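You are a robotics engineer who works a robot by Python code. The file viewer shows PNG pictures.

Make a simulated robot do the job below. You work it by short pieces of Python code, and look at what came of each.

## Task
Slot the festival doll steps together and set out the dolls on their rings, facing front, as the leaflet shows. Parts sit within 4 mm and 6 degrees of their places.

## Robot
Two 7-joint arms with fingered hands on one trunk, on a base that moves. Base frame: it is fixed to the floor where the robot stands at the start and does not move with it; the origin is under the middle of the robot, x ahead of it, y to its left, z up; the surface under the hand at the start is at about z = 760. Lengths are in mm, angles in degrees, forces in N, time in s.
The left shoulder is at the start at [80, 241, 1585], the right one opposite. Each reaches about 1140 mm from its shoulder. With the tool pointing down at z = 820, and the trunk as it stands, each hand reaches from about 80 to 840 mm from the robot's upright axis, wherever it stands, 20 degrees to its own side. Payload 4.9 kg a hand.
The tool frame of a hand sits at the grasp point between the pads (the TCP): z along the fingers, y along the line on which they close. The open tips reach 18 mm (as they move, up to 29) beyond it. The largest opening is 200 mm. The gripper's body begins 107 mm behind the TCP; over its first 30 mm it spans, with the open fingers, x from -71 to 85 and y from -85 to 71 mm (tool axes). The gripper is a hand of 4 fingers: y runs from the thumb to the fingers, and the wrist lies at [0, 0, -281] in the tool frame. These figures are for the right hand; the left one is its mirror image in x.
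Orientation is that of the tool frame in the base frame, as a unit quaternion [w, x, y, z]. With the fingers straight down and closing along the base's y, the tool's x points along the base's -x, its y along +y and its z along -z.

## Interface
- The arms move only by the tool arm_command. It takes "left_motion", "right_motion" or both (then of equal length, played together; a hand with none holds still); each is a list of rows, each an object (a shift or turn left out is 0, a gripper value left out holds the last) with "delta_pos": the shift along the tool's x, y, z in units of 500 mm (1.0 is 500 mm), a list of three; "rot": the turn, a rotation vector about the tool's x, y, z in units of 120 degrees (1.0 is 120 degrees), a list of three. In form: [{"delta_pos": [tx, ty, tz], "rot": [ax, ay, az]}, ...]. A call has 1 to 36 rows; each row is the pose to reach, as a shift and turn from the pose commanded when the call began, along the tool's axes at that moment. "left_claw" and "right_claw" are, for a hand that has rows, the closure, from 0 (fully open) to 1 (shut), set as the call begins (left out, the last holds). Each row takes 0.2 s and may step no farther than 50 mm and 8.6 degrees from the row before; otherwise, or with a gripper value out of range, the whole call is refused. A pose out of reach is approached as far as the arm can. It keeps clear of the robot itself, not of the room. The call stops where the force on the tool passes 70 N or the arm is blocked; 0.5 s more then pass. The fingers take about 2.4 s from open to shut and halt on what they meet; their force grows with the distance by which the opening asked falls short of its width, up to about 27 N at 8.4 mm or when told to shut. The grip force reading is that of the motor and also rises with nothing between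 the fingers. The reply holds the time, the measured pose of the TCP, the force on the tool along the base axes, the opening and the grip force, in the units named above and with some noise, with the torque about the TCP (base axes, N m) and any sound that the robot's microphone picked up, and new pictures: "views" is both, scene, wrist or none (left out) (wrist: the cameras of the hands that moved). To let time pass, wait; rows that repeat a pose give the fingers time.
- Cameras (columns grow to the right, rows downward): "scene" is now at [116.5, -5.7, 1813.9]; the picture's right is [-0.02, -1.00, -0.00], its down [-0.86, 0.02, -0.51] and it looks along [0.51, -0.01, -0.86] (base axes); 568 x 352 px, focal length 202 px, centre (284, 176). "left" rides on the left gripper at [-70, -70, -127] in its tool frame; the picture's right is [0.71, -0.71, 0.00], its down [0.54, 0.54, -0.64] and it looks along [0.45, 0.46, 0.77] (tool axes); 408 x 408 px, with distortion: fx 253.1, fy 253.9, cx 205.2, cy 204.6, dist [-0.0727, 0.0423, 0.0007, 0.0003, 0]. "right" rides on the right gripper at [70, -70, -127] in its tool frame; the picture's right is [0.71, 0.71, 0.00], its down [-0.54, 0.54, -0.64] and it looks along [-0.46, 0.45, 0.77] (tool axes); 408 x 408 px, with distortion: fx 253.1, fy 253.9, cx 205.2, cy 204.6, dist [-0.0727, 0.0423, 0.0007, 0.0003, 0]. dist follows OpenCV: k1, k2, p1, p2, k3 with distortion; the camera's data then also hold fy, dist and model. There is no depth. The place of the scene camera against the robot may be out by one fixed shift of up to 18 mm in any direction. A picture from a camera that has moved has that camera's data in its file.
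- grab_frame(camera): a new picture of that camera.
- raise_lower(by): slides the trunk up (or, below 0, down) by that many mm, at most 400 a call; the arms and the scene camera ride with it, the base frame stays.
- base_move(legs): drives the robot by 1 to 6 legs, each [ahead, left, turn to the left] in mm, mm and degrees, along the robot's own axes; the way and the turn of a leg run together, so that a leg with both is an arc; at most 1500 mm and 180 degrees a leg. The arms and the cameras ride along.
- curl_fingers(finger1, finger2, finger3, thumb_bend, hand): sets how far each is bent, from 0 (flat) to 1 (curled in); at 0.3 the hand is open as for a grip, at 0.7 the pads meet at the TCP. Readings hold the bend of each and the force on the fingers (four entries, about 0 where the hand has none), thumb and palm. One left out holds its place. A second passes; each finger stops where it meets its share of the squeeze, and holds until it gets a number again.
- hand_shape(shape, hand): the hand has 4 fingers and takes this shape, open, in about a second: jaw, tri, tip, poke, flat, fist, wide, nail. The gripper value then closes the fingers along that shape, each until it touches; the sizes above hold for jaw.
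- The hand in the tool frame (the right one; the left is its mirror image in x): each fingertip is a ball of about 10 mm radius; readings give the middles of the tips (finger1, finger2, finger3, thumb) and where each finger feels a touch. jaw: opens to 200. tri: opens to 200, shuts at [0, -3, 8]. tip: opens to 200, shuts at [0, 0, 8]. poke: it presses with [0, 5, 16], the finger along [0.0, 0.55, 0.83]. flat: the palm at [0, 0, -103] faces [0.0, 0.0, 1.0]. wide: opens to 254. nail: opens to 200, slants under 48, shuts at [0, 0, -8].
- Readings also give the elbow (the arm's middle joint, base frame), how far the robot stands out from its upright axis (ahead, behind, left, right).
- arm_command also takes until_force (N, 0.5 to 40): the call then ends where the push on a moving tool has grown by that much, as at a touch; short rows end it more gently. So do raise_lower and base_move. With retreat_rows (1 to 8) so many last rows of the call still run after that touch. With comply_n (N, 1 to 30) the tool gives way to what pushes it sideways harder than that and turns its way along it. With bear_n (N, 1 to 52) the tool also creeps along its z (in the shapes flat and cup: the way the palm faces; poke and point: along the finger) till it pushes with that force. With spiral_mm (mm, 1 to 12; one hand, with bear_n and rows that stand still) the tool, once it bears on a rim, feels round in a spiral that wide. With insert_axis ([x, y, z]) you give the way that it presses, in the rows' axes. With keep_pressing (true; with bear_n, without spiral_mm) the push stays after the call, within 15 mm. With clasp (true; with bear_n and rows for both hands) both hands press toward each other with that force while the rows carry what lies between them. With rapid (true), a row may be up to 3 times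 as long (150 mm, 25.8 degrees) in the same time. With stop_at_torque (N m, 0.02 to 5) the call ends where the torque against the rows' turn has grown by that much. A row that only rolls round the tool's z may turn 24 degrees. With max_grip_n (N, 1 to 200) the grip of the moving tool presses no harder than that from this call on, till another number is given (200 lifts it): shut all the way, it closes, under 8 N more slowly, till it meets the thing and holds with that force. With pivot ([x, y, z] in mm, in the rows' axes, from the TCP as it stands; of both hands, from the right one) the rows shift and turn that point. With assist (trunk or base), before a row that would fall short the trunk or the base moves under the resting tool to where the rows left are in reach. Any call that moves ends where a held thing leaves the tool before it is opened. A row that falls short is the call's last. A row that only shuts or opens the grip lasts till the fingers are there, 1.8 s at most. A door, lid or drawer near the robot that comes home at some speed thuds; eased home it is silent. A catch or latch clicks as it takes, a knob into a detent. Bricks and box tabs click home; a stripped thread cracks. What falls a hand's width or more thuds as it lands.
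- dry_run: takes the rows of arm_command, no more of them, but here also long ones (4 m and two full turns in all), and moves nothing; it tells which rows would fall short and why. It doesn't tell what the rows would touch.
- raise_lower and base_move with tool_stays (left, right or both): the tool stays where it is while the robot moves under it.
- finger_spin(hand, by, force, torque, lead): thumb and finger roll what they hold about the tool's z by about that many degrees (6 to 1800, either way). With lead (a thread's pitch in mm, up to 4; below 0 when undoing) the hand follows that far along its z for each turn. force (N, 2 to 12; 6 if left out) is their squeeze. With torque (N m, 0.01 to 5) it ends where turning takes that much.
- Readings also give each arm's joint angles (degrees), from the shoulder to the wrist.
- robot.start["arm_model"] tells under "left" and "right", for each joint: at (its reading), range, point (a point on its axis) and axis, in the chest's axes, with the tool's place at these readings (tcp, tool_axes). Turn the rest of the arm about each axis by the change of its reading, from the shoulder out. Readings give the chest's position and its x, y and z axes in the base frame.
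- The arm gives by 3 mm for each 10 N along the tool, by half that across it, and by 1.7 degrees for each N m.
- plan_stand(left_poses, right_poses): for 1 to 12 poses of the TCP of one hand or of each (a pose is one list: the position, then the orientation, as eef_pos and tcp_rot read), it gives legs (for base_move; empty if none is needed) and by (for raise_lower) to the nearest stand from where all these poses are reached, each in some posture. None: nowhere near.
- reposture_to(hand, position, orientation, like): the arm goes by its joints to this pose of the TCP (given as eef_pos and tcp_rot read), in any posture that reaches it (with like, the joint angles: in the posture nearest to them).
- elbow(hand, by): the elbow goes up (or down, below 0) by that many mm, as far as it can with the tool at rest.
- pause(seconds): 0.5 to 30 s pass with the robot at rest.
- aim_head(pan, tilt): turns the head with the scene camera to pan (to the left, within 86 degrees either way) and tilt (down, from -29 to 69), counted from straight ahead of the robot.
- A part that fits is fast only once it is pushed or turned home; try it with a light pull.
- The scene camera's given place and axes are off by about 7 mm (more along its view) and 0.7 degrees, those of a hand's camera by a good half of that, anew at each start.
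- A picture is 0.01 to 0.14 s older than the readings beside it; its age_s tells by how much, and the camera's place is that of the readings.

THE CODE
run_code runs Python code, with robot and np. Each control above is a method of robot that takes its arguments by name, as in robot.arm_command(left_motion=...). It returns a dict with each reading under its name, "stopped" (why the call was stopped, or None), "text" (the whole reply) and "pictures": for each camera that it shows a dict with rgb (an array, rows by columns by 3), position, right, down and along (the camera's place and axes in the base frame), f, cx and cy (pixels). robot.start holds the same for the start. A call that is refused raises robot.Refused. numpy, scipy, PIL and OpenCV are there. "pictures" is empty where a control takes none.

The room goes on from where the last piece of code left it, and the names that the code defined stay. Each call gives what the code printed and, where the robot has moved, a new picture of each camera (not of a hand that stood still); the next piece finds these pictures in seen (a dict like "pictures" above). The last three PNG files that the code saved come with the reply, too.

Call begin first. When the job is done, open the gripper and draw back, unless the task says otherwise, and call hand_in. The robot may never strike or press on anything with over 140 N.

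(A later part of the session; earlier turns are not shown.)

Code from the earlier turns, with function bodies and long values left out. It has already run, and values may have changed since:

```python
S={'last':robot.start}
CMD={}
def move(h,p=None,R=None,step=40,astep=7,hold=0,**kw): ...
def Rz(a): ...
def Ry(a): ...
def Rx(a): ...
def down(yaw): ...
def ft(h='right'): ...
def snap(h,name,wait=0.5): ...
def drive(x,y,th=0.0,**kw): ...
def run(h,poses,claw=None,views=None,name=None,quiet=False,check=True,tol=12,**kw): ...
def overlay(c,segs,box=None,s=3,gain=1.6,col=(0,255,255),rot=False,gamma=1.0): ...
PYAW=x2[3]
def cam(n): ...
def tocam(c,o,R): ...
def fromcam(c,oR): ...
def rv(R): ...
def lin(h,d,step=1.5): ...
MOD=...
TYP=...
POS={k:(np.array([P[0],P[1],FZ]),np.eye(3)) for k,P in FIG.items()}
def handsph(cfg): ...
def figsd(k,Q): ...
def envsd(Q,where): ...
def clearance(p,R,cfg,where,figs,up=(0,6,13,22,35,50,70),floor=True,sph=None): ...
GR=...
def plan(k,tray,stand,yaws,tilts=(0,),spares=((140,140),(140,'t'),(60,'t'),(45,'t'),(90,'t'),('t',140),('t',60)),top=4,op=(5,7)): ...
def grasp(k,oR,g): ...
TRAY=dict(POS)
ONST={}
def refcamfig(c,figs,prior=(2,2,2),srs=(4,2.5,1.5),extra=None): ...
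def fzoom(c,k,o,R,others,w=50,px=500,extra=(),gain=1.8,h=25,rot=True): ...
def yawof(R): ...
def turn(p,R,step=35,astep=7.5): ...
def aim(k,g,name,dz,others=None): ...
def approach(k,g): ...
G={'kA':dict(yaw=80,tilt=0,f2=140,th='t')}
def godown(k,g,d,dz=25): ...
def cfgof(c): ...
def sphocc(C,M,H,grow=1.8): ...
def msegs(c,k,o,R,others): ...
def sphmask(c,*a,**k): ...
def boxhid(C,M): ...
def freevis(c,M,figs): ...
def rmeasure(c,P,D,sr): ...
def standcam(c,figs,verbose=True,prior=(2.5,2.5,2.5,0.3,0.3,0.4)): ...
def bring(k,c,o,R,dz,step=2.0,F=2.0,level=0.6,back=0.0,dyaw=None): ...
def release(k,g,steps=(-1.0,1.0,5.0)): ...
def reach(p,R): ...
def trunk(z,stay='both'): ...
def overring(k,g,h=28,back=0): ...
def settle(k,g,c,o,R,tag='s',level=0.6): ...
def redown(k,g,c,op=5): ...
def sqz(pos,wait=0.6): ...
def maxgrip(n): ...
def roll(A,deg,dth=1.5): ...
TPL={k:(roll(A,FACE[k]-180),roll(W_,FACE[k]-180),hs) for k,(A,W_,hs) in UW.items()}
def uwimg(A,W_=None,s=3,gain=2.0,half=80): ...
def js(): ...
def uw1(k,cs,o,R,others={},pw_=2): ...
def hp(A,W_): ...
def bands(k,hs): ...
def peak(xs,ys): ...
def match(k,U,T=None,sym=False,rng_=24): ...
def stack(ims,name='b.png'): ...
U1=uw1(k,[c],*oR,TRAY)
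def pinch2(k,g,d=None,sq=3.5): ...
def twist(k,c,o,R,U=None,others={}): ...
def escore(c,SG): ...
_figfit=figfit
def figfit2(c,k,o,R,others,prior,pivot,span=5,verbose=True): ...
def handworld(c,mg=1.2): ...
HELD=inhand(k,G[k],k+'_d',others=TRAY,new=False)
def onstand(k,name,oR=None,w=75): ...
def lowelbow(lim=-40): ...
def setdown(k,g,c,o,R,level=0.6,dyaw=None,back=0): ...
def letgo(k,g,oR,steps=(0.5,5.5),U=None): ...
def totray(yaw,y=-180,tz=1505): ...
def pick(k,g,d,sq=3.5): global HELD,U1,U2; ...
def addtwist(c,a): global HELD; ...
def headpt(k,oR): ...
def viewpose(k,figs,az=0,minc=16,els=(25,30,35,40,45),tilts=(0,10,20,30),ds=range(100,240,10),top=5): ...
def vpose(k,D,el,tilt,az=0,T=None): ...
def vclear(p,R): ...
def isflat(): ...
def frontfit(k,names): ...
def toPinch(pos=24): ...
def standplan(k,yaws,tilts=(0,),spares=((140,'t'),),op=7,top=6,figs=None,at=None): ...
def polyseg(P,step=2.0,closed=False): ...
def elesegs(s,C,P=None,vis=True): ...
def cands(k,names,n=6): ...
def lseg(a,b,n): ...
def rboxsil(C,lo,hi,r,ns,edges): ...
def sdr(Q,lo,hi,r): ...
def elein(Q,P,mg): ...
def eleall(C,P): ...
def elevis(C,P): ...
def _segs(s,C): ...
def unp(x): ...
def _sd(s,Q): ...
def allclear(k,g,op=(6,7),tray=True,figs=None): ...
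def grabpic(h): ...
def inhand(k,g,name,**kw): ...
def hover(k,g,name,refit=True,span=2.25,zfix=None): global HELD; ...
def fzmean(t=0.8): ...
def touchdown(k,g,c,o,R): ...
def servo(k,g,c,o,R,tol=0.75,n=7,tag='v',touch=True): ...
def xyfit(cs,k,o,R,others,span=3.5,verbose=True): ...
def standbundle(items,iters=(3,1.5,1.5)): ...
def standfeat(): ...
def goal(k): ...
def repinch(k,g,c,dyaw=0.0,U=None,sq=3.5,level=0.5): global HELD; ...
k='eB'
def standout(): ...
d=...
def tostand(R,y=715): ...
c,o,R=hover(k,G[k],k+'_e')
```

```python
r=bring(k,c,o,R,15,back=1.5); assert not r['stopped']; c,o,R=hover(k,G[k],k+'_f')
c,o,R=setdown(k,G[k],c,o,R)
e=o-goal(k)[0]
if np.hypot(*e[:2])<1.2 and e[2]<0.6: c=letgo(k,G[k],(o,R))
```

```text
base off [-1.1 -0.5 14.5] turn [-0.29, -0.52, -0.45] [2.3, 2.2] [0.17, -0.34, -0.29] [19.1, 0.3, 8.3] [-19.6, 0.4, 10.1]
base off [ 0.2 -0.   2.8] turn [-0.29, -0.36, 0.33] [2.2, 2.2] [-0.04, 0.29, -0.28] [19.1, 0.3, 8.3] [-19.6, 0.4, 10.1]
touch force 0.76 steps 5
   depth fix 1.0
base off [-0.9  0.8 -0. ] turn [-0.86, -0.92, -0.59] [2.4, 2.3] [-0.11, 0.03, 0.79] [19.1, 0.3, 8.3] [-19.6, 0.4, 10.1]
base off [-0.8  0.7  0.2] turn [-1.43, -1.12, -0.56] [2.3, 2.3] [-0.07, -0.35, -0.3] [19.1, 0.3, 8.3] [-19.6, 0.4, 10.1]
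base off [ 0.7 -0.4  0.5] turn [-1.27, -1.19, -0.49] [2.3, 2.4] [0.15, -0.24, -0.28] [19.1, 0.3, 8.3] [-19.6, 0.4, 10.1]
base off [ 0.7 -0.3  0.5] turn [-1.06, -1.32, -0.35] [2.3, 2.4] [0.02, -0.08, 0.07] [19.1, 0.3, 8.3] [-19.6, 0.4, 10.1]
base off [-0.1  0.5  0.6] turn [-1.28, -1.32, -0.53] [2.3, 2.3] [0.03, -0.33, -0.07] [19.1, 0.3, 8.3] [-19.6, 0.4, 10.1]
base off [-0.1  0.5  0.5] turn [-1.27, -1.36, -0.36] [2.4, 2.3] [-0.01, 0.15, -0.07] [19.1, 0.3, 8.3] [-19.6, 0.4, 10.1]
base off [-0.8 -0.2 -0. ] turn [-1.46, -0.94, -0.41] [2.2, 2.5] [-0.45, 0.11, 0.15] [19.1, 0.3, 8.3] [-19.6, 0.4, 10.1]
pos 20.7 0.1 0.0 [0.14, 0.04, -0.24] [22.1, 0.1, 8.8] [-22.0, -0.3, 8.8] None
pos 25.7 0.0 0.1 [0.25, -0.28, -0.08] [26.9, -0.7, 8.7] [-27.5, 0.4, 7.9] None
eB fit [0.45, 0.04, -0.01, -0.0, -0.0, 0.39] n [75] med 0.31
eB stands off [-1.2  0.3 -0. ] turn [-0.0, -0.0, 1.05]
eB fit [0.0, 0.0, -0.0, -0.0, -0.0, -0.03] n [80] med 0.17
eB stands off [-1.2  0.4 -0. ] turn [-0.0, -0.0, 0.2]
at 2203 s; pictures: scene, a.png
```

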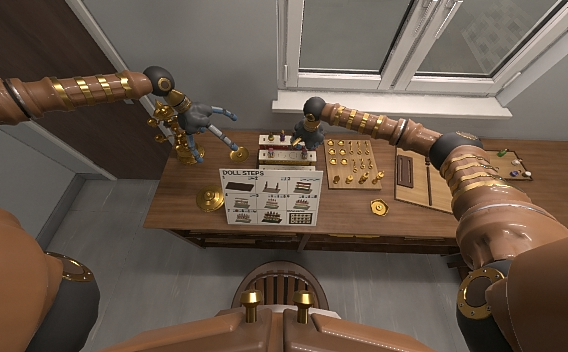

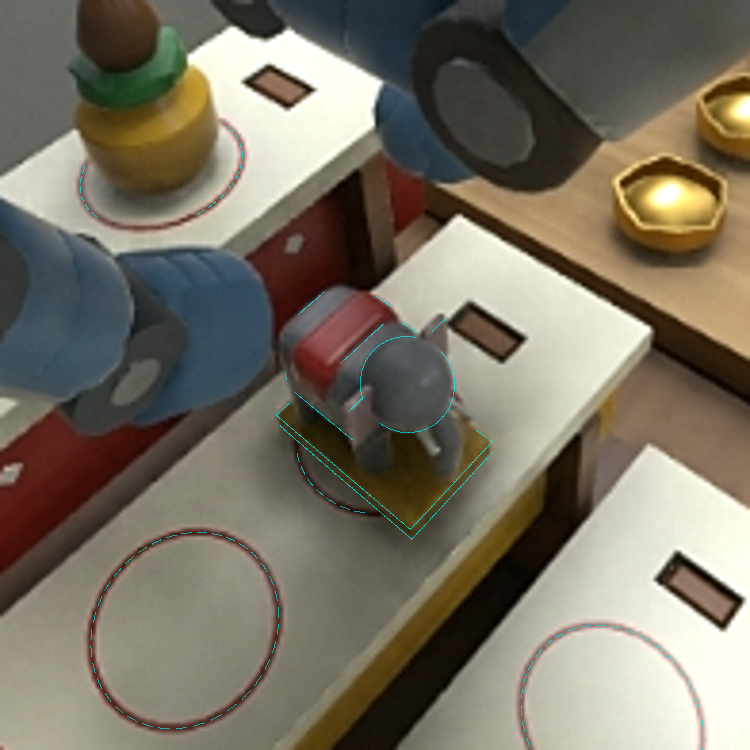

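```python
for kk,st_ in (('pink',list(ONST)),('green',list(ONST)+['pink'])):
    print(kk)
    for x in plan(kk,TRAY,st_,range(60,160,8),tilts=(-24,-16,-8,0),spares=((140,'t'),),top=8): print(x)
```

```text
pink
(10.9, {'yaw': 76, 'tilt': 0, 'f2': 140, 'th': 't'}, 'green', 30.0, 'purple', 10.9, 35.2)
(10.7, {'yaw': 76, 'tilt': -8, 'f2': 140, 'th': 't'}, 'rim', 31.0, 'eA', 10.7, 35.0)
(10.3, {'yaw': 76, 'tilt': -16, 'f2': 140, 'th': 't'}, 'rim', 30.8, 'eA', 10.3, 34.8)
(10.1, {'yaw': 68, 'tilt': -24, 'f2': 140, 'th': 't'}, 'rim', 30.6, 'stand', 10.1, 34.6)
(10.1, {'yaw': 68, 'tilt': -16, 'f2': 140, 'th': 't'}, 'rim', 30.8, 'stand', 10.1, 34.8)
(9.8, {'yaw': 76, 'tilt': -24, 'f2': 140, 'th': 't'}, 'rim', 30.6, 'eA', 9.8, 34.6)
(9.6, {'yaw': 68, 'tilt': -8, 'f2': 140, 'th': 't'}, 'rim', 31.0, 'stand', 9.6, 35.0)
(9.5, {'yaw': 84, 'tilt': 0, 'f2': 140, 'th': 't'}, 'green', 21.7, 'eA', 9.5, 35.2)
green
(8.1, {'yaw': 116, 'tilt': -16, 'f2': 140, 'th': 't'}, 'rim', 30.8, 'stand', 8.1, 34.8)
(7.5, {'yaw': 116, 'tilt': -8, 'f2': 140, 'th': 't'}, 'rim', 31.0, 'stand', 7.5, 35.0)
(6.8, {'yaw': 116, 'tilt': 0, 'f2': 140, 'th': 't'}, 'rim', 31.2, 'stand', 6.8, 35.2)
(6.1, {'yaw': 60, 'tilt': -16, 'f2': 140, 'th': 't'}, 'rim', 30.8, 'stand', 6.1, 34.8)
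(5.8, {'yaw': 68, 'tilt': 0, 'f2': 140, 'th': 't'}, 'blue', 12.5, 'pink', 5.8, 35.2)
(5.6, {'yaw': 60, 'tilt': -24, 'f2': 140, 'th': 't'}, 'rim', 30.6, 'pink', 5.6, 34.6)
(5.5, {'yaw': 60, 'tilt': -8, 'f2': 140, 'th': 't'}, 'rim', 31.0, 'stand', 5.5, 35.0)
(5.3, {'yaw': 108, 'tilt': -16, 'f2': 140, 'th': 't'}, 'rim', 30.8, 'pink', 5.3, 34.8)
at 2203 s; pictures: none, as the robot has not moved
```

```python
def grasp(k,oR,g):
    o,Ro=oR; R=Ro@down(g['yaw'])@Rx(g.get('tilt',0))@Ry(g.get('roll',0)); return o+Ro@np.array(g.get('at',GR[TYP[k]][0]),float)-R@[0,0,9.0],R
def plan2(k,figs,yaws,tilts,rolls,spares=((140,'t'),),op=6.5,top=8,tray=None,at=None):
    r=GR[TYP[k]][1]+9; out=[]; tray=TRAY if tray is None else tray
    for f2,th in spares:
        H=handsph((r+op,f2,r+op,th))
        for yaw in yaws:
            for tilt in tilts:
                for ro in rolls:
                    g=dict(yaw=yaw,tilt=tilt,roll=ro,f2=f2,th=th)
                    if at is not None: g['at']=at
                    b=clearance(*grasp(k,goal(k),g),None,'stand',{j:goal(j) for j in figs if j!=k},sph=H); kb=min(b,key=b.get); out.append((round(b[kb],1),kb,g))
    out.sort(key=lambda x:-x[0]); res_=[]
    for v,kb,g in out[:top]:
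        a=clearance(*grasp(k,POS[k],g),None,'tray',{j:POS[j] for j in tray if j!=k},sph=handsph((r+op,g['f2'],r+op,g['th']))); ka=min(a,key=a.get); res_.append((v,kb,g,ka,round(a[ka],1)))
    return res_
for kk,st_ in (('pink',list(ONST)),('green',list(ONST)+['pink'])):
    print(kk)
    for x in plan2(kk,st_,range(92,130,5),(-20,-12),(-8,-4,0,4,8)): print(x)
print(MOD['lady'].pts, MOD['lady'].head, MOD['sit'].pts, MOD['sit'].head, MOD['bowl'].pts)
```

```text
pink
(10.6, 'stand', {'yaw': 107, 'tilt': -20, 'roll': 8, 'f2': 140, 'th': 't'}, 'rim', 27.4)
(10.5, 'eA', {'yaw': 102, 'tilt': -12, 'roll': 8, 'f2': 140, 'th': 't'}, 'rim', 27.4)
(10.5, 'stand', {'yaw': 107, 'tilt': -12, 'roll': 8, 'f2': 140, 'th': 't'}, 'rim', 27.4)
(10.4, 'eA', {'yaw': 92, 'tilt': -12, 'roll': 8, 'f2': 140, 'th': 't'}, 'rim', 27.4)
(10.3, 'eA', {'yaw': 102, 'tilt': -20, 'roll': 8, 'f2': 140, 'th': 't'}, 'rim', 27.4)
(10.2, 'eA', {'yaw': 97, 'tilt': -12, 'roll': 8, 'f2': 140, 'th': 't'}, 'rim', 27.4)
(10.1, 'eA', {'yaw': 92, 'tilt': -20, 'roll': 8, 'f2': 140, 'th': 't'}, 'rim', 27.4)
(10.0, 'eA', {'yaw': 97, 'tilt': -20, 'roll': 8, 'f2': 140, 'th': 't'}, 'rim', 27.4)
green
(9.1, 'eB', {'yaw': 112, 'tilt': -20, 'roll': 4, 'f2': 140, 'th': 't'}, 'rim', 32.4)
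(8.9, 'stand', {'yaw': 117, 'tilt': -12, 'roll': -4, 'f2': 140, 'th': 't'}, 'rim', 29.1)
(8.4, 'pink', {'yaw': 112, 'tilt': -12, 'roll': 4, 'f2': 140, 'th': 't'}, 'rim', 32.6)
(7.6, 'eB', {'yaw': 112, 'tilt': -12, 'roll': 8, 'f2': 140, 'th': 't'}, 'floor', 31.4)
(7.6, 'pink', {'yaw': 117, 'tilt': -12, 'roll': -8, 'f2': 140, 'th': 't'}, 'rim', 27.4)
(7.5, 'stand', {'yaw': 117, 'tilt': -12, 'roll': 0, 'f2': 140, 'th': 't'}, 'rim', 30.9)
(7.4, 'eB', {'yaw': 112, 'tilt': -20, 'roll': 8, 'f2': 140, 'th': 't'}, 'floor', 31.4)
(7.2, 'pink', {'yaw': 112, 'tilt': -12, 'roll': 0, 'f2': 140, 'th': 't'}, 'rim', 30.9)
[[ 0.  13.6]
 [ 4.5 14. ]
 [15.6 14. ]
 [23.9 11.4]
 [28.8 11.4]
 [32.7 10.7]
 [37.1  8.7]
 [40.2  4.7]] [47.5  8.5] [[ 0.  14.1]
 [ 5.4 15.3]
 [17.9 15.4]
 [18.8 14.6]
 [22.3 10.9]
 [28.2  5.2]] [35.5  8.8] [[ 0.  12.8]
 [18.5 14.5]
 [20.2 14.7]
 [20.3 13.1]
 [26.6  9.3]
 [29.8  3.2]
 [30.   0.3]]
at 2203 s; pictures: none, as the robot has not moved
```

```python
def facetray(k,tilt=15,h=22,az=0):
    T=headpt(k,TRAY[k]); R=TRAY[k][1]@Rz(180+az)@Ry(-tilt)@down(-45); p=T+[0,0,h]-R@[0,0,9.0]; r=GR[TYP[k]][1]+9
    tips=S['last']['right_fingertips']; cl=clearance(p,R,(tips[0][0],140,-tips[2][0],'t'),'tray',TRAY); print('yaw',round(yawof(R)),{a:round(b) for a,b in cl.items() if b<40}); assert min(cl.values())>7
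    turn([p[0],p[1],930],R); move('right',p+[0,0,25],R,step=20,quiet=True); move('right',p,R,step=6,until_force=2.5,quiet=True)
    cs=[refcamfig(cam(snap('right',k+'_ft%d'%i)),TRAY) for i in range(2)]; oR=_figfit(cs,k,*TRAY[k],TRAY,prior=(2,2,0.3,0.05,0.05,0.01),srs=(2,1.5,1.0)); U=uw1(k,cs,*oR)
    print('sym',match(k,U,sym=True),'tpl',match(k,U)); stack([uwimg(TPL[k][0]),uwimg(U[0]),fzoom(cs[0],k,*oR,TRAY,w=45,px=500)]); return U
k='pink'; G[k]=dict(yaw=76,tilt=-10,f2=140,th='t'); allclear(k,G[k])
maxgrip(20); totray(-86,y=-120); sqz(30,0.5); UF=facetray(k)
```

```text
pink {'yaw': 76, 'tilt': -10, 'f2': 140, 'th': 't'} tray {'rim': 31, 'pink': 5} stand {'stand': 14, 'kA': 28, 'purple': 19, 'red': 31, 'eA': 11, 'pink': 6} yaws -145 -105
base [46.9, -135.3, 0.3] None L [ 710.5  139.  1075.3] R [ 754.3 -297.2 1084.5]
joints [40.1, 73.5, -91.2, 96.1, 73.2, -90.5, 51.7] elbow [487.1, -621.1, 1375.6] chest 1503.9
pos 30 0.1 0.0 [-0.43, -0.35, -0.34] [29.8, 0.3, 9.2] [-29.3, 0.3, 8.7] None
yaw -85 {'pink': 14}
cam shift [-0.5  0.6  0.6] from 6 figures
cam shift [-0.5  0.6  0.6] from 6 figures
pink fit [-0.48, 0.12, -0.02, 0.0, 0.0, 0.0] n [102, 103] med 0.27
sym {'eyes': (-0.7, 0.94), 'arms': (0.6, 0.62)} tpl {'eyes': (-1.8, 0.62), 'arms': (2.3, 0.51)}
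at 2221 s; pictures: scene, right, left, b.png
```

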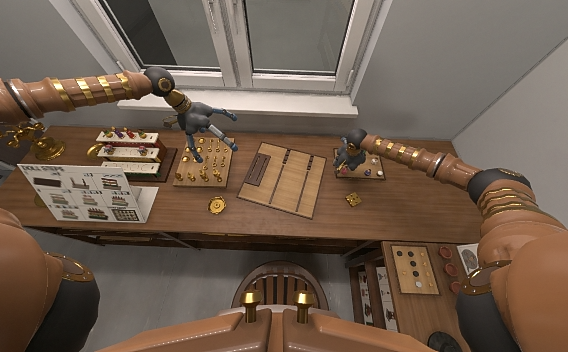

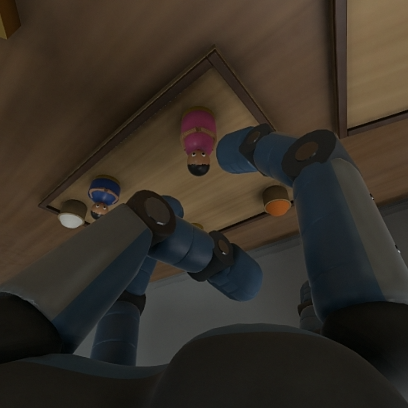

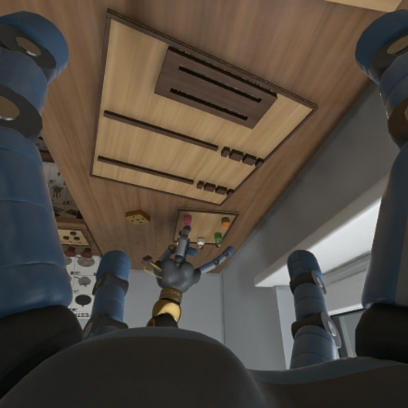

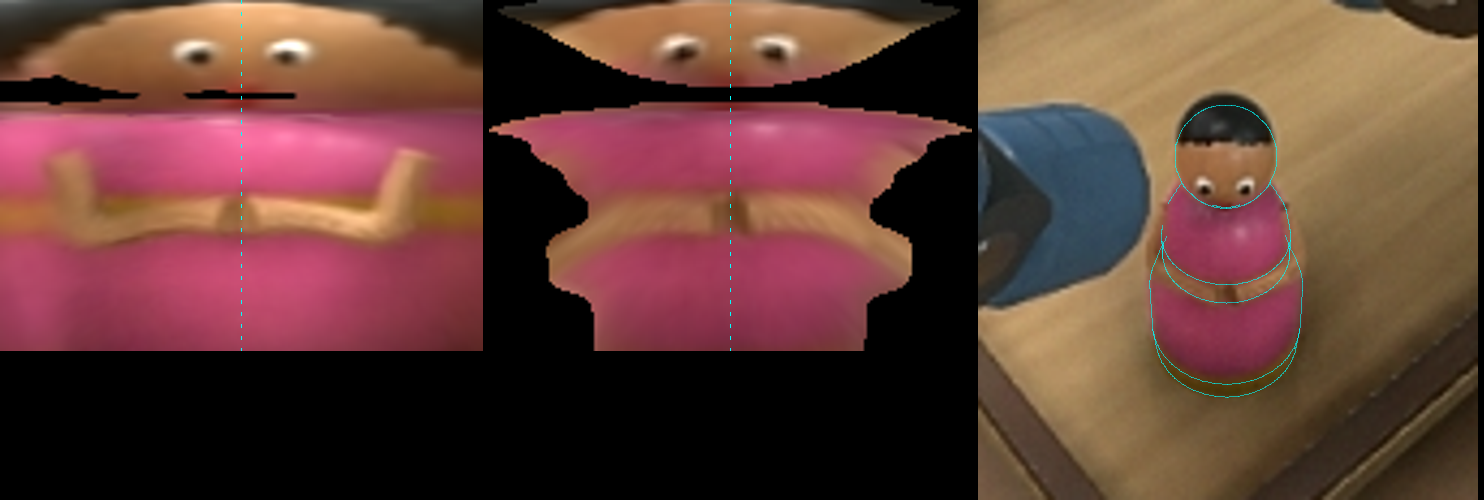

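```python
_ms=msegs
def msegs(c,k,o,R,others):
    SG=_ms(c,k,o,R,others)
    if TYP[k] in ('lady','sit') and len(SG):
        h=MOD[TYP[k]].head[0]; m=SG.mean(1)-[0,0,h]; SG=SG[~((m[:,2]>-6.5)&(m@[-0.75,0,0.65]>1.5))]
    return SG
run('right',lin('right',[0,0,40],8),quiet=True); d,c=approach(k,G[k]); js()
if np.hypot(*d[:2])>2.5: run('right',lin('right',[d[0]*0.7,d[1]*0.7,0],1.0),quiet=True); d,c=aim(k,G[k],k+'_a',25)
```

```text
fingers w=55.9 bend=[0.64, 0.0, 0.64, 1.0] tips=[[25.1, 0.1, 7.5], [0.0, 139.7, -10.3], [-24.9, -0.3, 8.4], [0.6, 34.8, -49.6]] ff=[0.0, 0.0, 0.0, 0.2, 0.0, 0.0]
fingers w=56.4 bend=[0.64, 0.0, 0.64, 0.99] tips=[[25.1, 0.1, 7.5], [0.0, 139.7, -10.3], [-24.9, -0.3, 8.4], [0.4, 35.3, -48.8]] ff=[0.0, 0.1, 0.0, 0.0, 0.0, 0.1]
cam shift [-0.1  0.1 -0.5] from 6 figures
pink fit [0.13, 0.49, -0.01, -0.0, -0.0, 0.0] n [90] med 0.4
off [ 0.4  1.3 -0.4] turn [-0.09, 0.2, -0.02]
joints [55.4, 51.8, -98.3, 84.9, 41.7, -80.3, 92.9] elbow [361.2, -637.6, 1225.0] chest 1504.0
at 2233 s; pictures: scene, right, a.png
```

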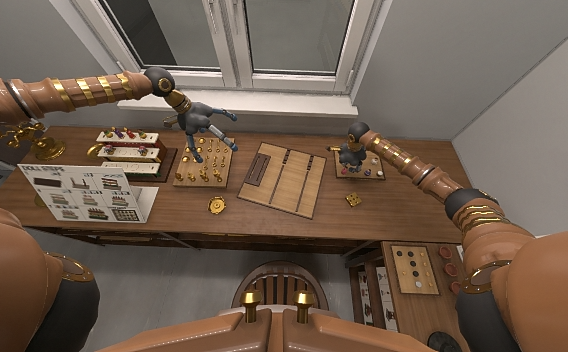

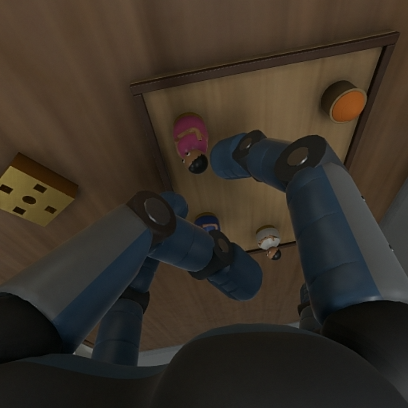

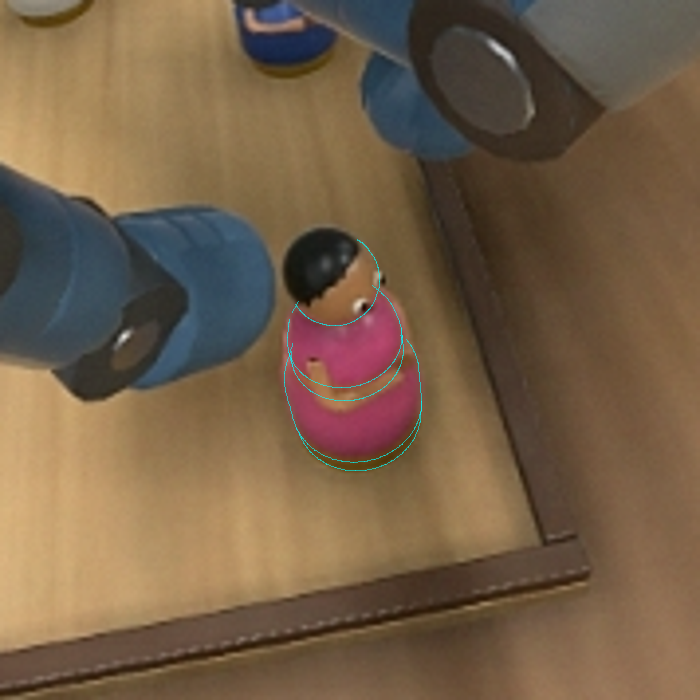

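```python
pick(k,G[k],d)
```

```text
cam shift [ 0.8 -0.5  0.7] from 6 figures
pink fit [0.16, 0.58, -0.04, -0.0, -0.0, -0.0] n [84] med 0.3
off [ 0.  -0.2  2.2] turn [-0.09, 0.2, -0.02]
pink fit [0.17, 0.69, -0.01, 0.0, -0.0, -0.0] n [72] med 0.21
facing {'eyes': (1.1, 0.77), 'arms': (0.9, 0.32)} sym {'eyes': (22.7, 0.82), 'arms': (-2.3, 0.19)}
pos 19.0 0.0 0.0 [0.03, -0.08, -0.1] [20.3, 0.5, 8.4] [-20.4, -0.5, 7.5] None
pos 14.0 1.6 1.6 [0.04, 0.11, 0.64] [17.9, 0.3, 9.5] [-15.0, 0.0, 8.5] [[8.9, 0.0, 9.4], None, [-8.1, 0.5, 9.2], None]
pink fit [0.11, 0.12, 0.28, -0.72, 0.54, -0.0] n [55] med 0.28
  coarse -2.0 0.25 score 2.45 -> 2.56 2.5
grip point in tool [-0.3  0.5  9.6] axis [1.  4.4] base z 779.5 [2.6, 0.0, 2.6, 0.1, 0.0, 0.0] [[9.3, 0.9, 10.3], None, [-8.5, 1.1, 9.4], None] [-0.23, -0.08, -0.2]
facing vs template {'eyes': (0.3, 0.64), 'arms': (-0.2, 0.33)} vs before {'eyes': (-1.3, 0.73), 'arms': (-5.4, 0.33)}
at 2247 s; pictures: scene, right, a.png, b.png
```

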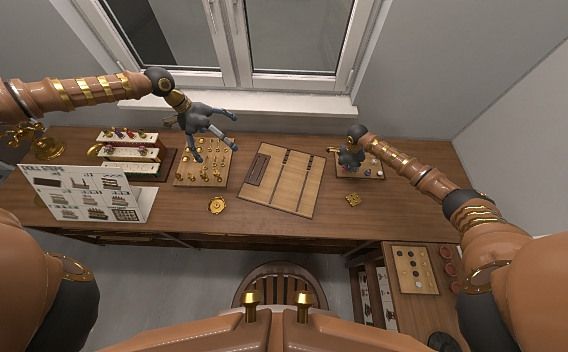

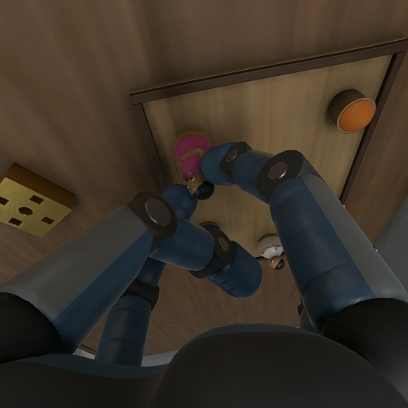

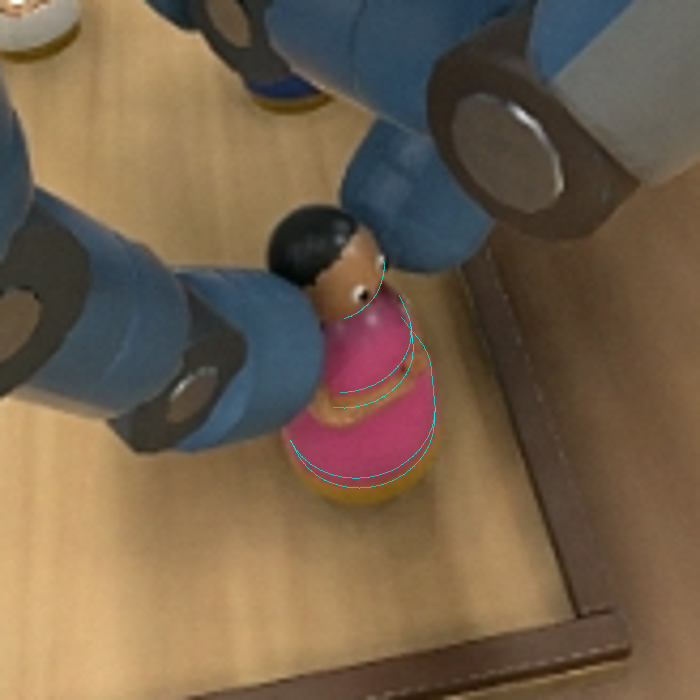

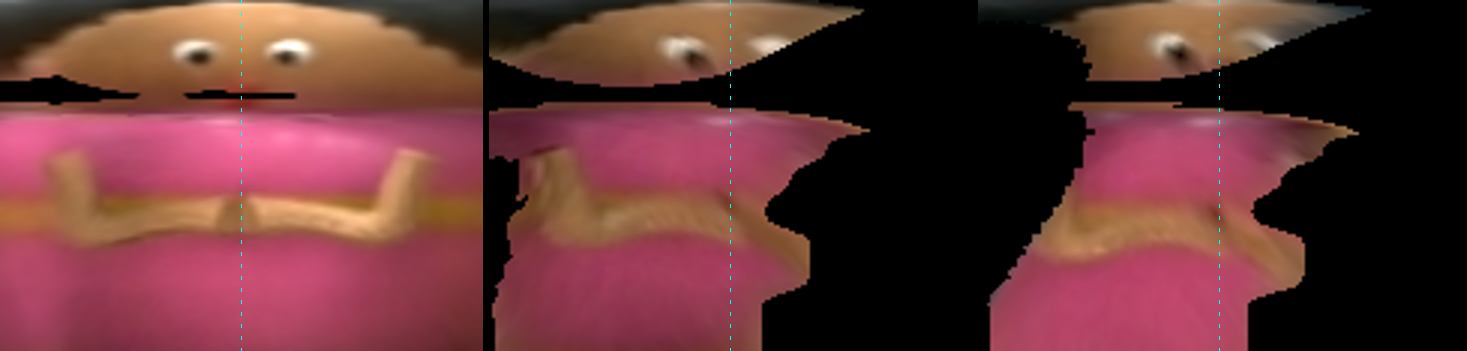

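```python
def helddefault(k,g,c,zt=9.8):
    p,Rt=c['tcp']; pv=np.array(g.get('at',GR[TYP[k]][0]),float); R=Rt@(down(g['yaw'])@Rx(g.get('tilt',0))@Ry(g.get('roll',0))).T; o=p+Rt@[-0.4,0.3,zt]-R@pv; return o,R
c=cam(k+'_d'); o,R=helddefault(k,G[k],c); o,R=_figfit([c],k,o,R,{},prior=(1,1,0.1,1,1,0.01),pivot=GR[TYP[k]][0],srs=(1.25,1.0)); HELD=tocam(c,o,R); fzoom(c,k,o,R,{},w=60,px=700).save('b.png')
del TRAY[k]; tostand(grasp(k,goal(k),G[k])[1],y=705); overring(k,G[k],h=45,back=3); c,o,R=hover(k,G[k],k+'_e',span=3.75); js()
```

```text
pink fit [0.17, -0.33, 0.0, 0.16, 0.31, -0.0] n [52] med 0.16
base [38.7, 714.1, 1.0] None L [ 696.3 1000.1 1075.8] R [ 743.4  554.3 1084.3]
fingers w=53.7 bend=[0.66, 0.0, 0.67, 0.99] tips=[[16.8, -0.6, 9.6], [0.0, 139.7, -10.3], [-16.3, 0.6, 9.2], [0.2, 35.0, -47.0]] ff=[2.6, 0.0, 2.6, 0.0, 0.0, 0.1]
joints [44.1, 67.3, -89.1, 105.4, 58.2, -93.8, 74.0] elbow [456.6, 224.2, 1332.5] chest 1503.3
base off [ 0.1 -2.6 43. ] turn [-0.54, 0.02, 0.15] [2.6, 2.6] [-0.37, 0.1, -0.09] [16.8, -0.6, 9.6] [-16.3, 0.6, 9.2]
joints [27.3, 61.8, -91.6, 89.1, 51.6, -85.8, 78.9] elbow [498.7, 336.2, 1292.6] chest 1502.6
at 2268 s; pictures: scene, right, left, b.png, a.png
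```

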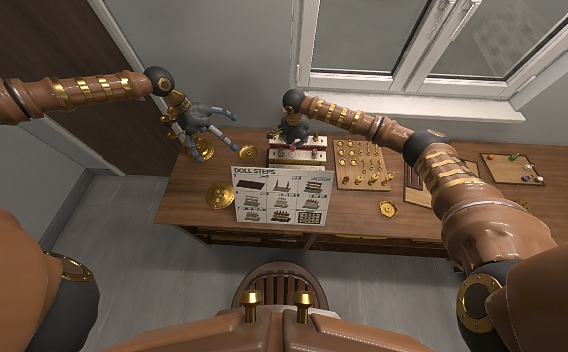

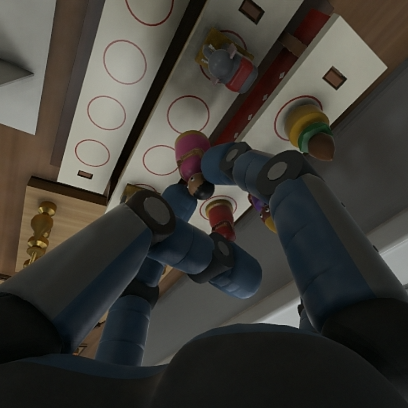

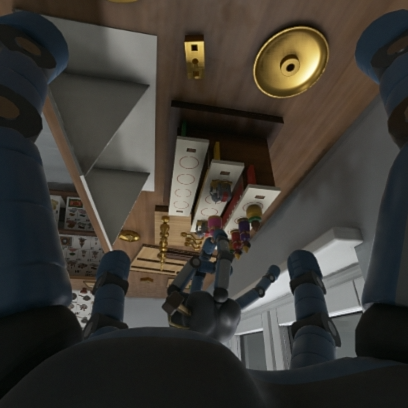

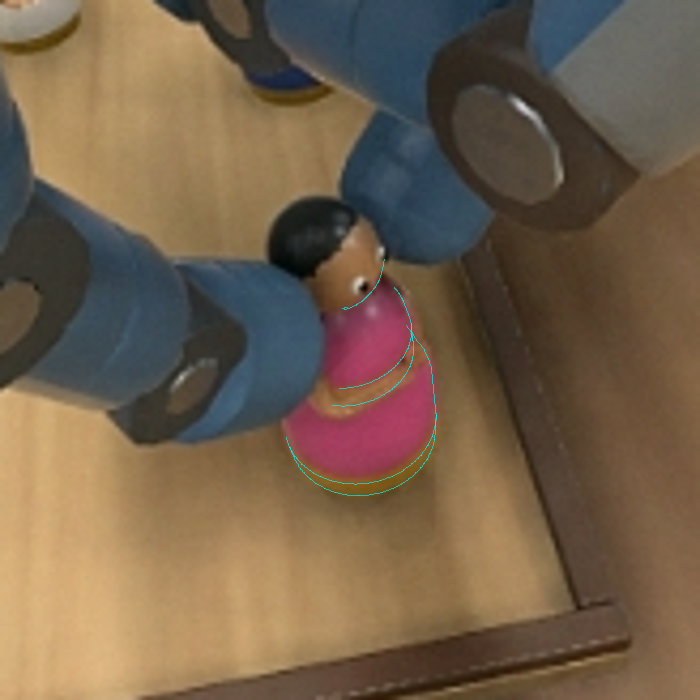

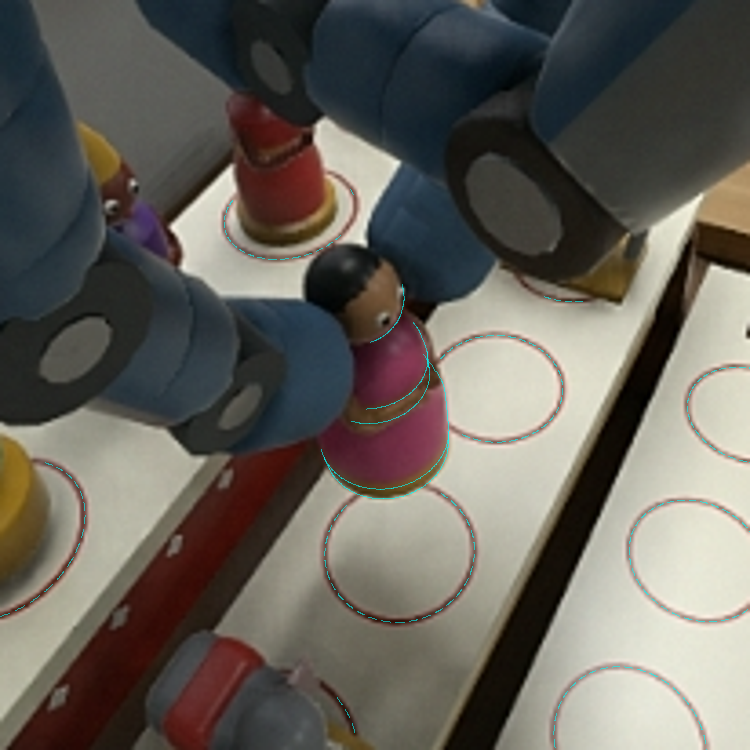

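```python
def handclear(c): 
    H=handworld(c,0); D={j:round(float((figsd(j,(H[:,:3]-oo)@RR)-H[:,3]).min()),1) for j,(oo,RR) in ONST.items()}; D['stand']=round(float((envsd(H[:,:3],'stand')['stand']-H[:,3]).min()),1); print({a:b for a,b in D.items() if b<25})
r=bring(k,c,o,R,15,back=1.0); assert not r['stopped']; c,o,R=hover(k,G[k],k+'_f'); handclear(c)
c,o,R=setdown(k,G[k],c,o,R); handclear(c)
e=o-goal(k)[0]
if np.hypot(*e[:2])<1.2 and e[2]<0.6: c=letgo(k,G[k],(o,R),steps=(0.5,4.5),U=U1)
```

```text
base off [-2.5 -0.3 15.5] turn [-0.58, 0.01, 0.14] [2.6, 2.6] [0.02, -0.05, -0.16] [16.8, -0.6, 9.6] [-16.3, 0.6, 9.2]
{'eA': 24.9, 'stand': 23.6}
base off [0.5 1.1 3.2] turn [0.01, 0.11, -0.37] [2.6, 2.5] [-0.18, 0.19, -0.11] [16.8, -0.6, 9.6] [-16.3, 0.6, 9.2]
touch force 2.11 steps 6
   depth fix 1.8
base off [-0.2  0.1  0. ] turn [-0.25, 0.52, -0.37] [2.7, 3.1] [-0.8, 0.05, 1.95] [16.8, -0.6, 9.6] [-16.3, 0.6, 9.2]
{'purple': 19.0, 'eA': 14.2, 'stand': 15.3}
pos 18.0 0.1 0.1 [0.24, 0.45, -0.31] [20.0, -0.7, 8.5] [-19.2, 0.5, 8.3] None
pos 22.0 0.0 0.0 [0.05, -0.06, 0.0] [22.1, -0.2, 8.0] [-22.1, -0.4, 8.1] None
pink fit [-0.12, 0.21, -0.0, -0.0, -0.0, -0.0] n [69] med 0.24
pink stands off [-0.4  0.8 -0. ] turn [-0.0, -0.0, -0.37]
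facing vs template {'eyes': (2.0, 0.72), 'arms': (7.2, 0.28)} vs before {'eyes': (1.1, 0.82), 'arms': (3.1, 0.39)}
pink fit [0.07, -0.09, -0.0, -0.0, 0.0, -0.0] n [79] med 0.21
pink stands off [-0.3  0.8 -0. ] turn [-0.0, 0.0, -0.37]
facing {'eyes': (1.5, 0.67), 'arms': (2.2, 0.25)}
pink fit [-0.03, 0.02, -0.0, -0.0, 0.0, -0.0] n [85] med 0.2
pink stands off [-0.3  0.8 -0. ] turn [-0.0, 0.0, -0.37]
at 2297 s; pictures: scene, b.png, a.png
```

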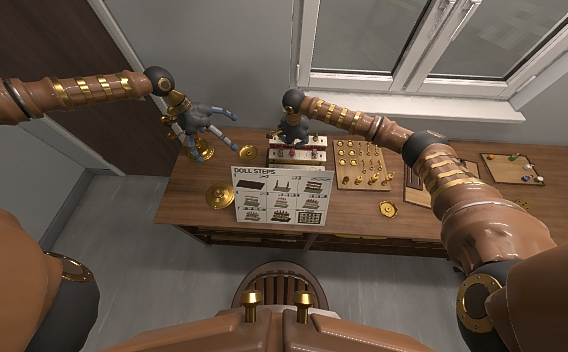

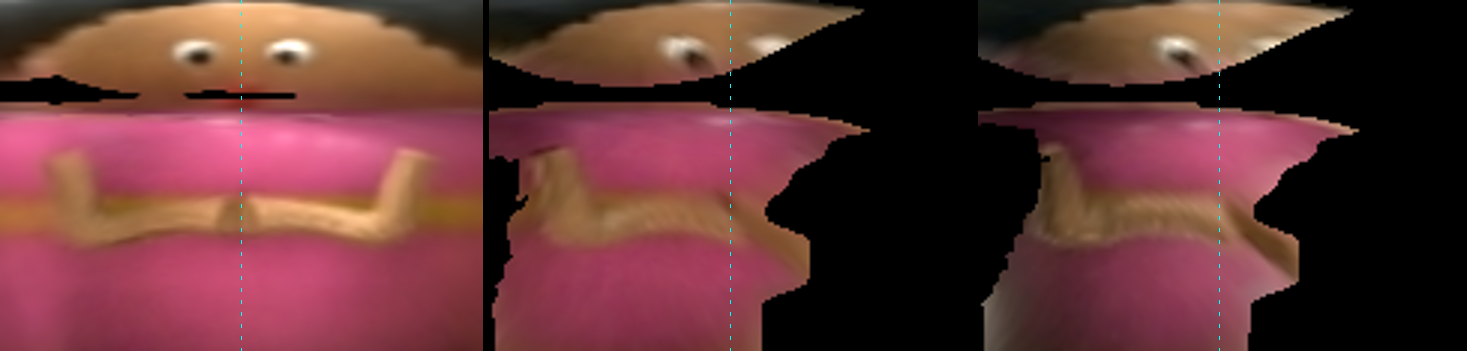

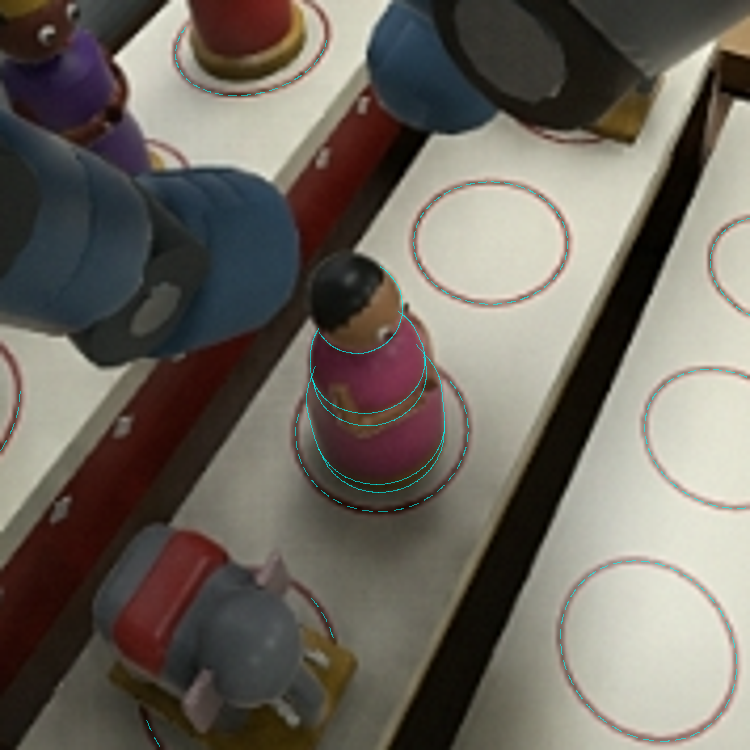

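```python
def facestand(k,tilt=20,hs=(22,26,30,34,38,42,48),minc=12,az=0,go=True):
    T=headpt(k,goal(k)) if TYP[k]!='ele' else goal(k)[0]+[0,0,32]; R=Rz(PYAW+az)@Ry(-tilt)@down(-45); tips=S['last']['right_fingertips']
    for h in hs:
        p=T+[0,0,h]-R@[0,0,9.0]; cl=clearance(p,R,(tips[0][0],140,-tips[2][0],'t'),'stand',ONST,up=(0,6,13,22,35,50,70,100,130))
        if min(cl.values())>minc: break
    print('h',h,{a:round(b) for a,b in cl.items() if b<30}); assert min(cl.values())>minc
    if not go: return
    pc=CMD['right'][0]; move('right',[pc[0],pc[1],max(pc[2],1035)],step=12,quiet=True); turn([p[0],p[1],1035],R,step=20,astep=5)
    move('right',p+[0,0,20],R,step=12,until_force=3,quiet=True); move('right',p,R,step=5,until_force=2.5,quiet=True)
    ns=[k+'_fs%d'%i for i in range(2)]; [snap('right',n) for n in ns]; U,im=frontfit(k,ns); stack([uwimg(U[0],s=4,gain=2.4),im]); return U
def frontfit(k,names):
    cs=[standcam(cam(n),ONST,verbose=False) for n in names]; go,gR=goal(k); o,R=xyfit(cs,k,ONST[k][0],gR,ONST,span=2)
    U=uw1(k,cs,o,gR,{j:v for j,v in ONST.items() if j!=k}); print(k,'off',(Rz(-PYAW)@(o-go)).round(1),'cam az',[round(float(np.degrees(np.arctan2(*(gR.T@(c['position']-o))[[1,0]]))),1) for c in cs],'sym',match(k,U,sym=True),'tpl',match(k,U))
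    return U,fzoom(cs[0],k,o,gR,ONST,w=45,px=600,extra=cs[0]['rings'],gain=2.0,h=28)
run('right',lin('right',[0,0,30],8),quiet=True); maxgrip(20); sqz(30,0.5); U=facestand(k)
```

```text
pos 30 0.0 0.0 [-0.26, 0.16, 0.25] [28.6, -0.3, 7.9] [-29.8, 0.2, 7.7] None
h 34 {'leaf': 15, 'purple': 23, 'red': 22, 'pink': 18}
pink fit [-0.37, -0.14, -0.01, 0.0, -0.0, -0.0] n [93, 95] med 0.31
pink off [-0.7  0.1 -0. ] cam az [0.1, 0.1] sym {'eyes': (-1.1, 0.83), 'arms': (2.7, 0.61)} tpl {'eyes': (-1.8, 0.72), 'arms': (4.1, 0.5)}
at 2310 s; pictures: scene, right, b.png
```

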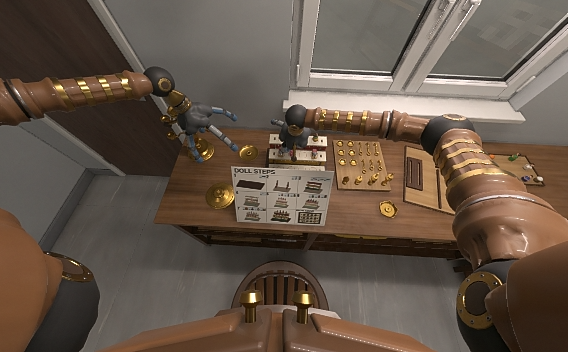

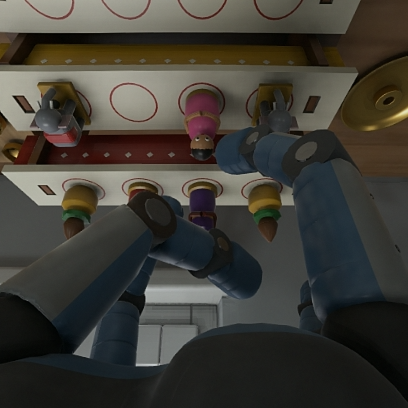

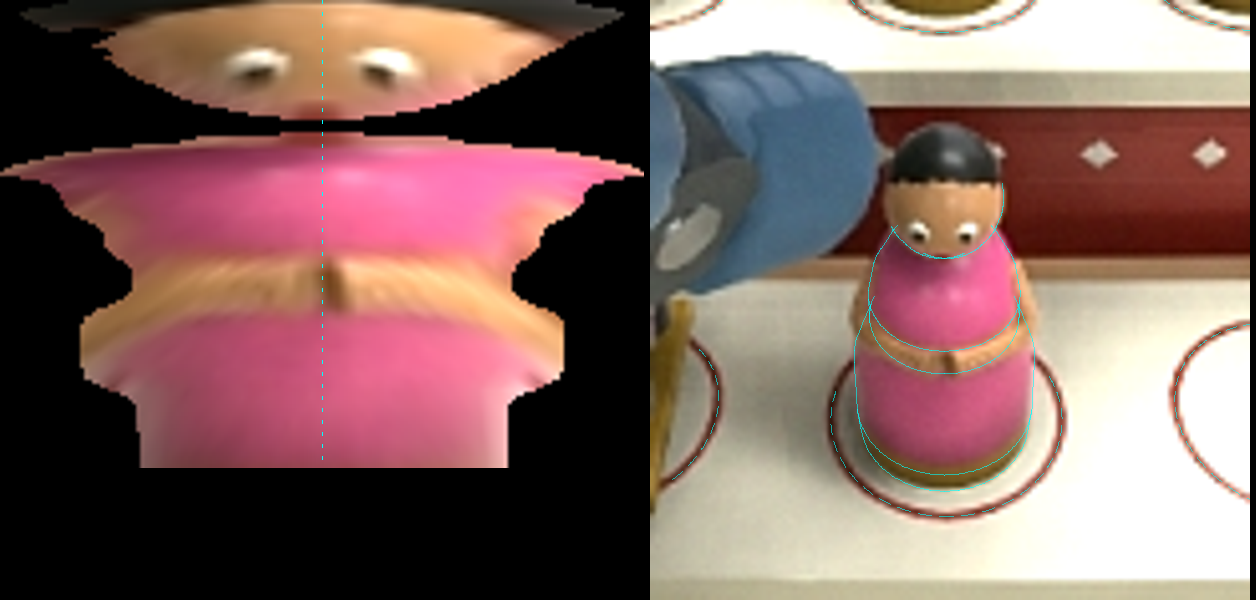

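```python
k='green'
for x in plan2(k,list(ONST),range(-130,-50,4),(0,8,14,20),(0,),spares=((140,'t'),('t',140)),top=6): print(x)
for x in plan2(k,list(ONST),range(104,126,2),(-20,-14,-8),(0,),top=4): print(x)
c1=cam('kB_a'); c2=cam('purple_a')
ims=[]
for nm in ('kB_a','kB_d'):
    cc=cam(nm); ims.append(overlay(cc,[([x_,-900,760],[x_,-500,760]) for x_ in (950,1000,1050)],box=(0,0,408,408),s=2,gain=2.2))
stack(ims,'a.png')
```

```text
(8.8, 'pink', {'yaw': -66, 'tilt': 20, 'roll': 0, 'f2': 140, 'th': 't'}, 'floor', 6.5)
(8.8, 'pink', {'yaw': -66, 'tilt': 20, 'roll': 0, 'f2': 't', 'th': 140}, 'rim', 30.7)
(8.3, 'pink', {'yaw': -66, 'tilt': 14, 'roll': 0, 'f2': 140, 'th': 't'}, 'floor', 21.4)
(8.3, 'pink', {'yaw': -66, 'tilt': 14, 'roll': 0, 'f2': 't', 'th': 140}, 'rim', 30.8)
(7.9, 'pink', {'yaw': -66, 'tilt': 8, 'roll': 0, 'f2': 140, 'th': 't'}, 'rim', 31.0)
(7.9, 'pink', {'yaw': -66, 'tilt': 8, 'roll': 0, 'f2': 't', 'th': 140}, 'rim', 31.0)
(8.3, 'pink', {'yaw': 114, 'tilt': -14, 'roll': 0, 'f2': 140, 'th': 't'}, 'rim', 30.8)
(8.2, 'stand', {'yaw': 116, 'tilt': -14, 'roll': 0, 'f2': 140, 'th': 't'}, 'rim', 30.8)
(7.9, 'pink', {'yaw': 114, 'tilt': -8, 'roll': 0, 'f2': 140, 'th': 't'}, 'rim', 31.0)
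(7.7, 'stand', {'yaw': 116, 'tilt': -8, 'roll': 0, 'f2': 140, 'th': 't'}, 'rim', 31.0)
at 2310 s; pictures: a.png
```

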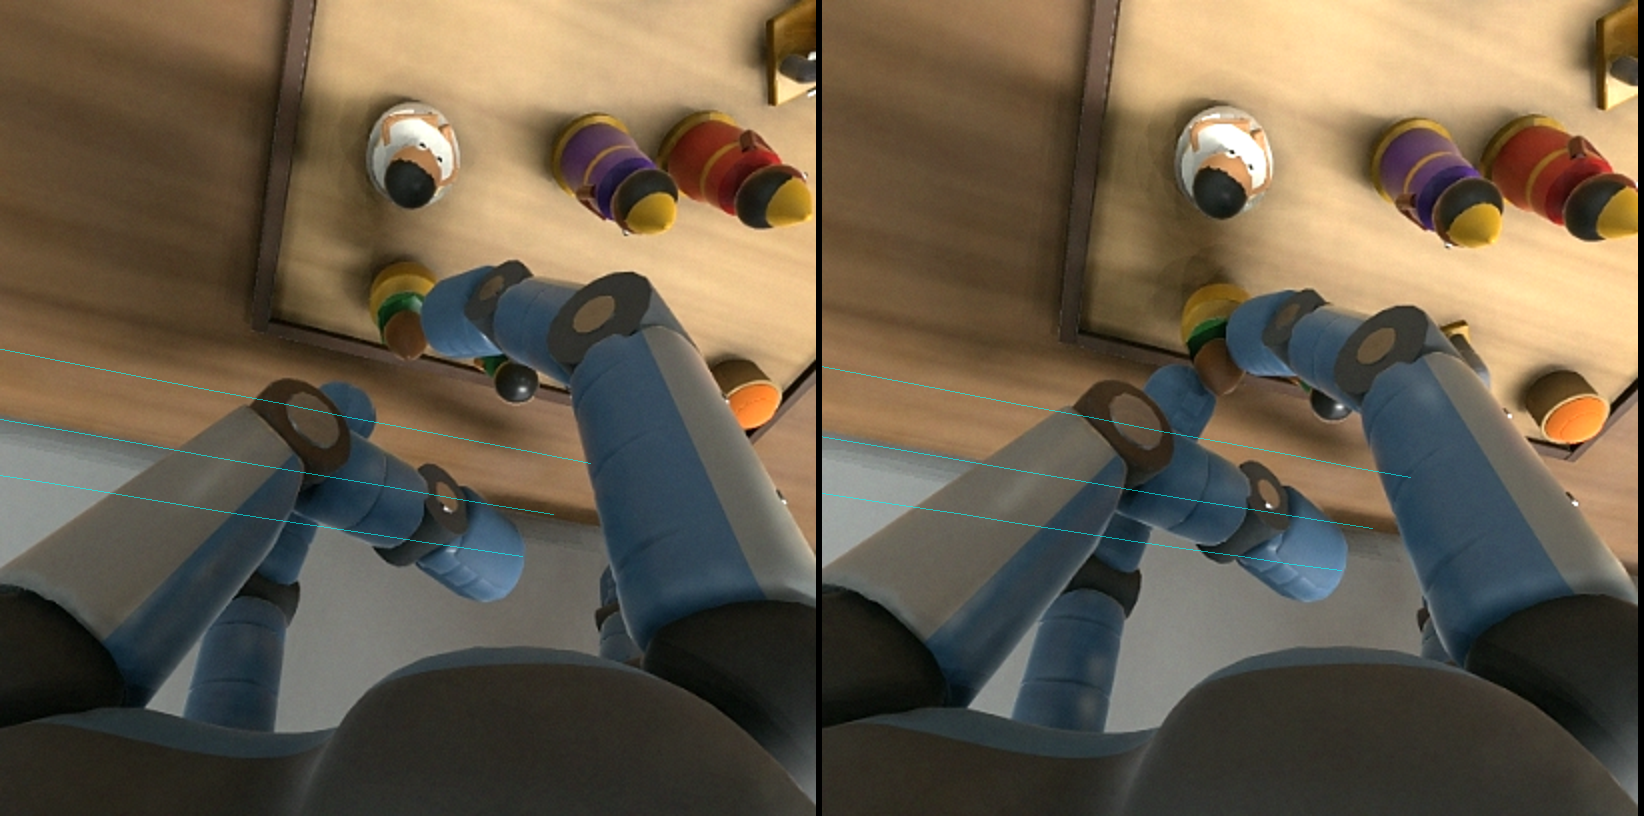

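```python
g1=dict(yaw=-160,tilt=0,f2=140,th='t'); allclear(k,g1)
run('right',lin('right',[0,0,50],8),quiet=True)
p,R=grasp(k,TRAY[k],g1); totray(yawof(R),y=-215,tz=1410); turn([p[0],p[1],960],R); t=reach(p-[0,0,6],R); print(t[:200])
if 'every row is in reach' in t:
    d,c=approach(k,g1); js()
    if np.hypot(*d[:2])>2.5: run('right',lin('right',[d[0]*0.7,d[1]*0.7,0],1.0),quiet=True); d,c=aim(k,g1,k+'_a',25)
```

```text
green {'yaw': -160, 'tilt': 0, 'f2': 140, 'th': 't'} tray {'rim': 31, 'white': 27, 'green': 5} stand {'stand': -4, 'purple': 13, 'red': -1, 'eB': 24, 'green': 6} yaws -136 19
base [46.2, -182.9, 1.5] None L [ 701.3  105.1 1075.5] R [ 755.6 -351.5 1087.3]
trunk [53.0, -184.0, 1412.7] None L [ 700.5  105.3 1074.8] R [ 756.1 -350.2 1084.8] [490.6, -657.3, 1272.6]
joints [40.2, 70.6, -76.7, 98.7, 71.9, -105.3, 100.8] elbow [490.6, -657.3, 1272.6] chest 1412.7
every row is in reach
right fingertips at the last pose, as now bent (base frame): [[891.0, -575.0, 812.0], [967.0, -696.0, 830.0], [848.0, -616.0, 812.0], [894.0, -620.0, 869.0]]
fingers w=55.7 bend=[0.64, 0.0, 0.64, 1.0] tips=[[24.6, 0.2, 7.3], [0.0, 139.7, -10.3], [-25.7, -0.2, 7.9], [0.0, 33.8, -47.9]] ff=[0.0, 0.0, 0.0, 0.0, 0.0, 0.0]
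fingers w=56.2 bend=[0.64, 0.0, 0.64, 0.99] tips=[[24.6, 0.2, 7.3], [0.0, 139.7, -10.3], [-25.7, -0.2, 7.9], [-0.2, 34.0, -48.5]] ff=[0.0, 0.0, 0.0, 0.0, 0.0, 0.0]
cam shift [ 1.2 -0.2  0.5] from 4 figures
green fit [0.02, -0.1, -0.03, -0.0, 0.0, -0.0] n [78] med 0.36
off [-1.6  2.  -2.5] turn [-0.0, 0.0, 0.01]
joints [42.7, 65.5, -85.8, 55.0, 67.3, -79.2, 61.0] elbow [465.4, -661.8, 1226.6] chest 1409.3
cam shift [ 0.8 -0.   0.5] from 4 figures
green fit [0.07, 0.08, -0.03, -0.0, 0.0, -0.0] n [74] med 0.32
off [ 0.5  0.4 -1.6] turn [-0.0, 0.0, 0.01]
at 2339 s; pictures: scene, right, left, a.png
```

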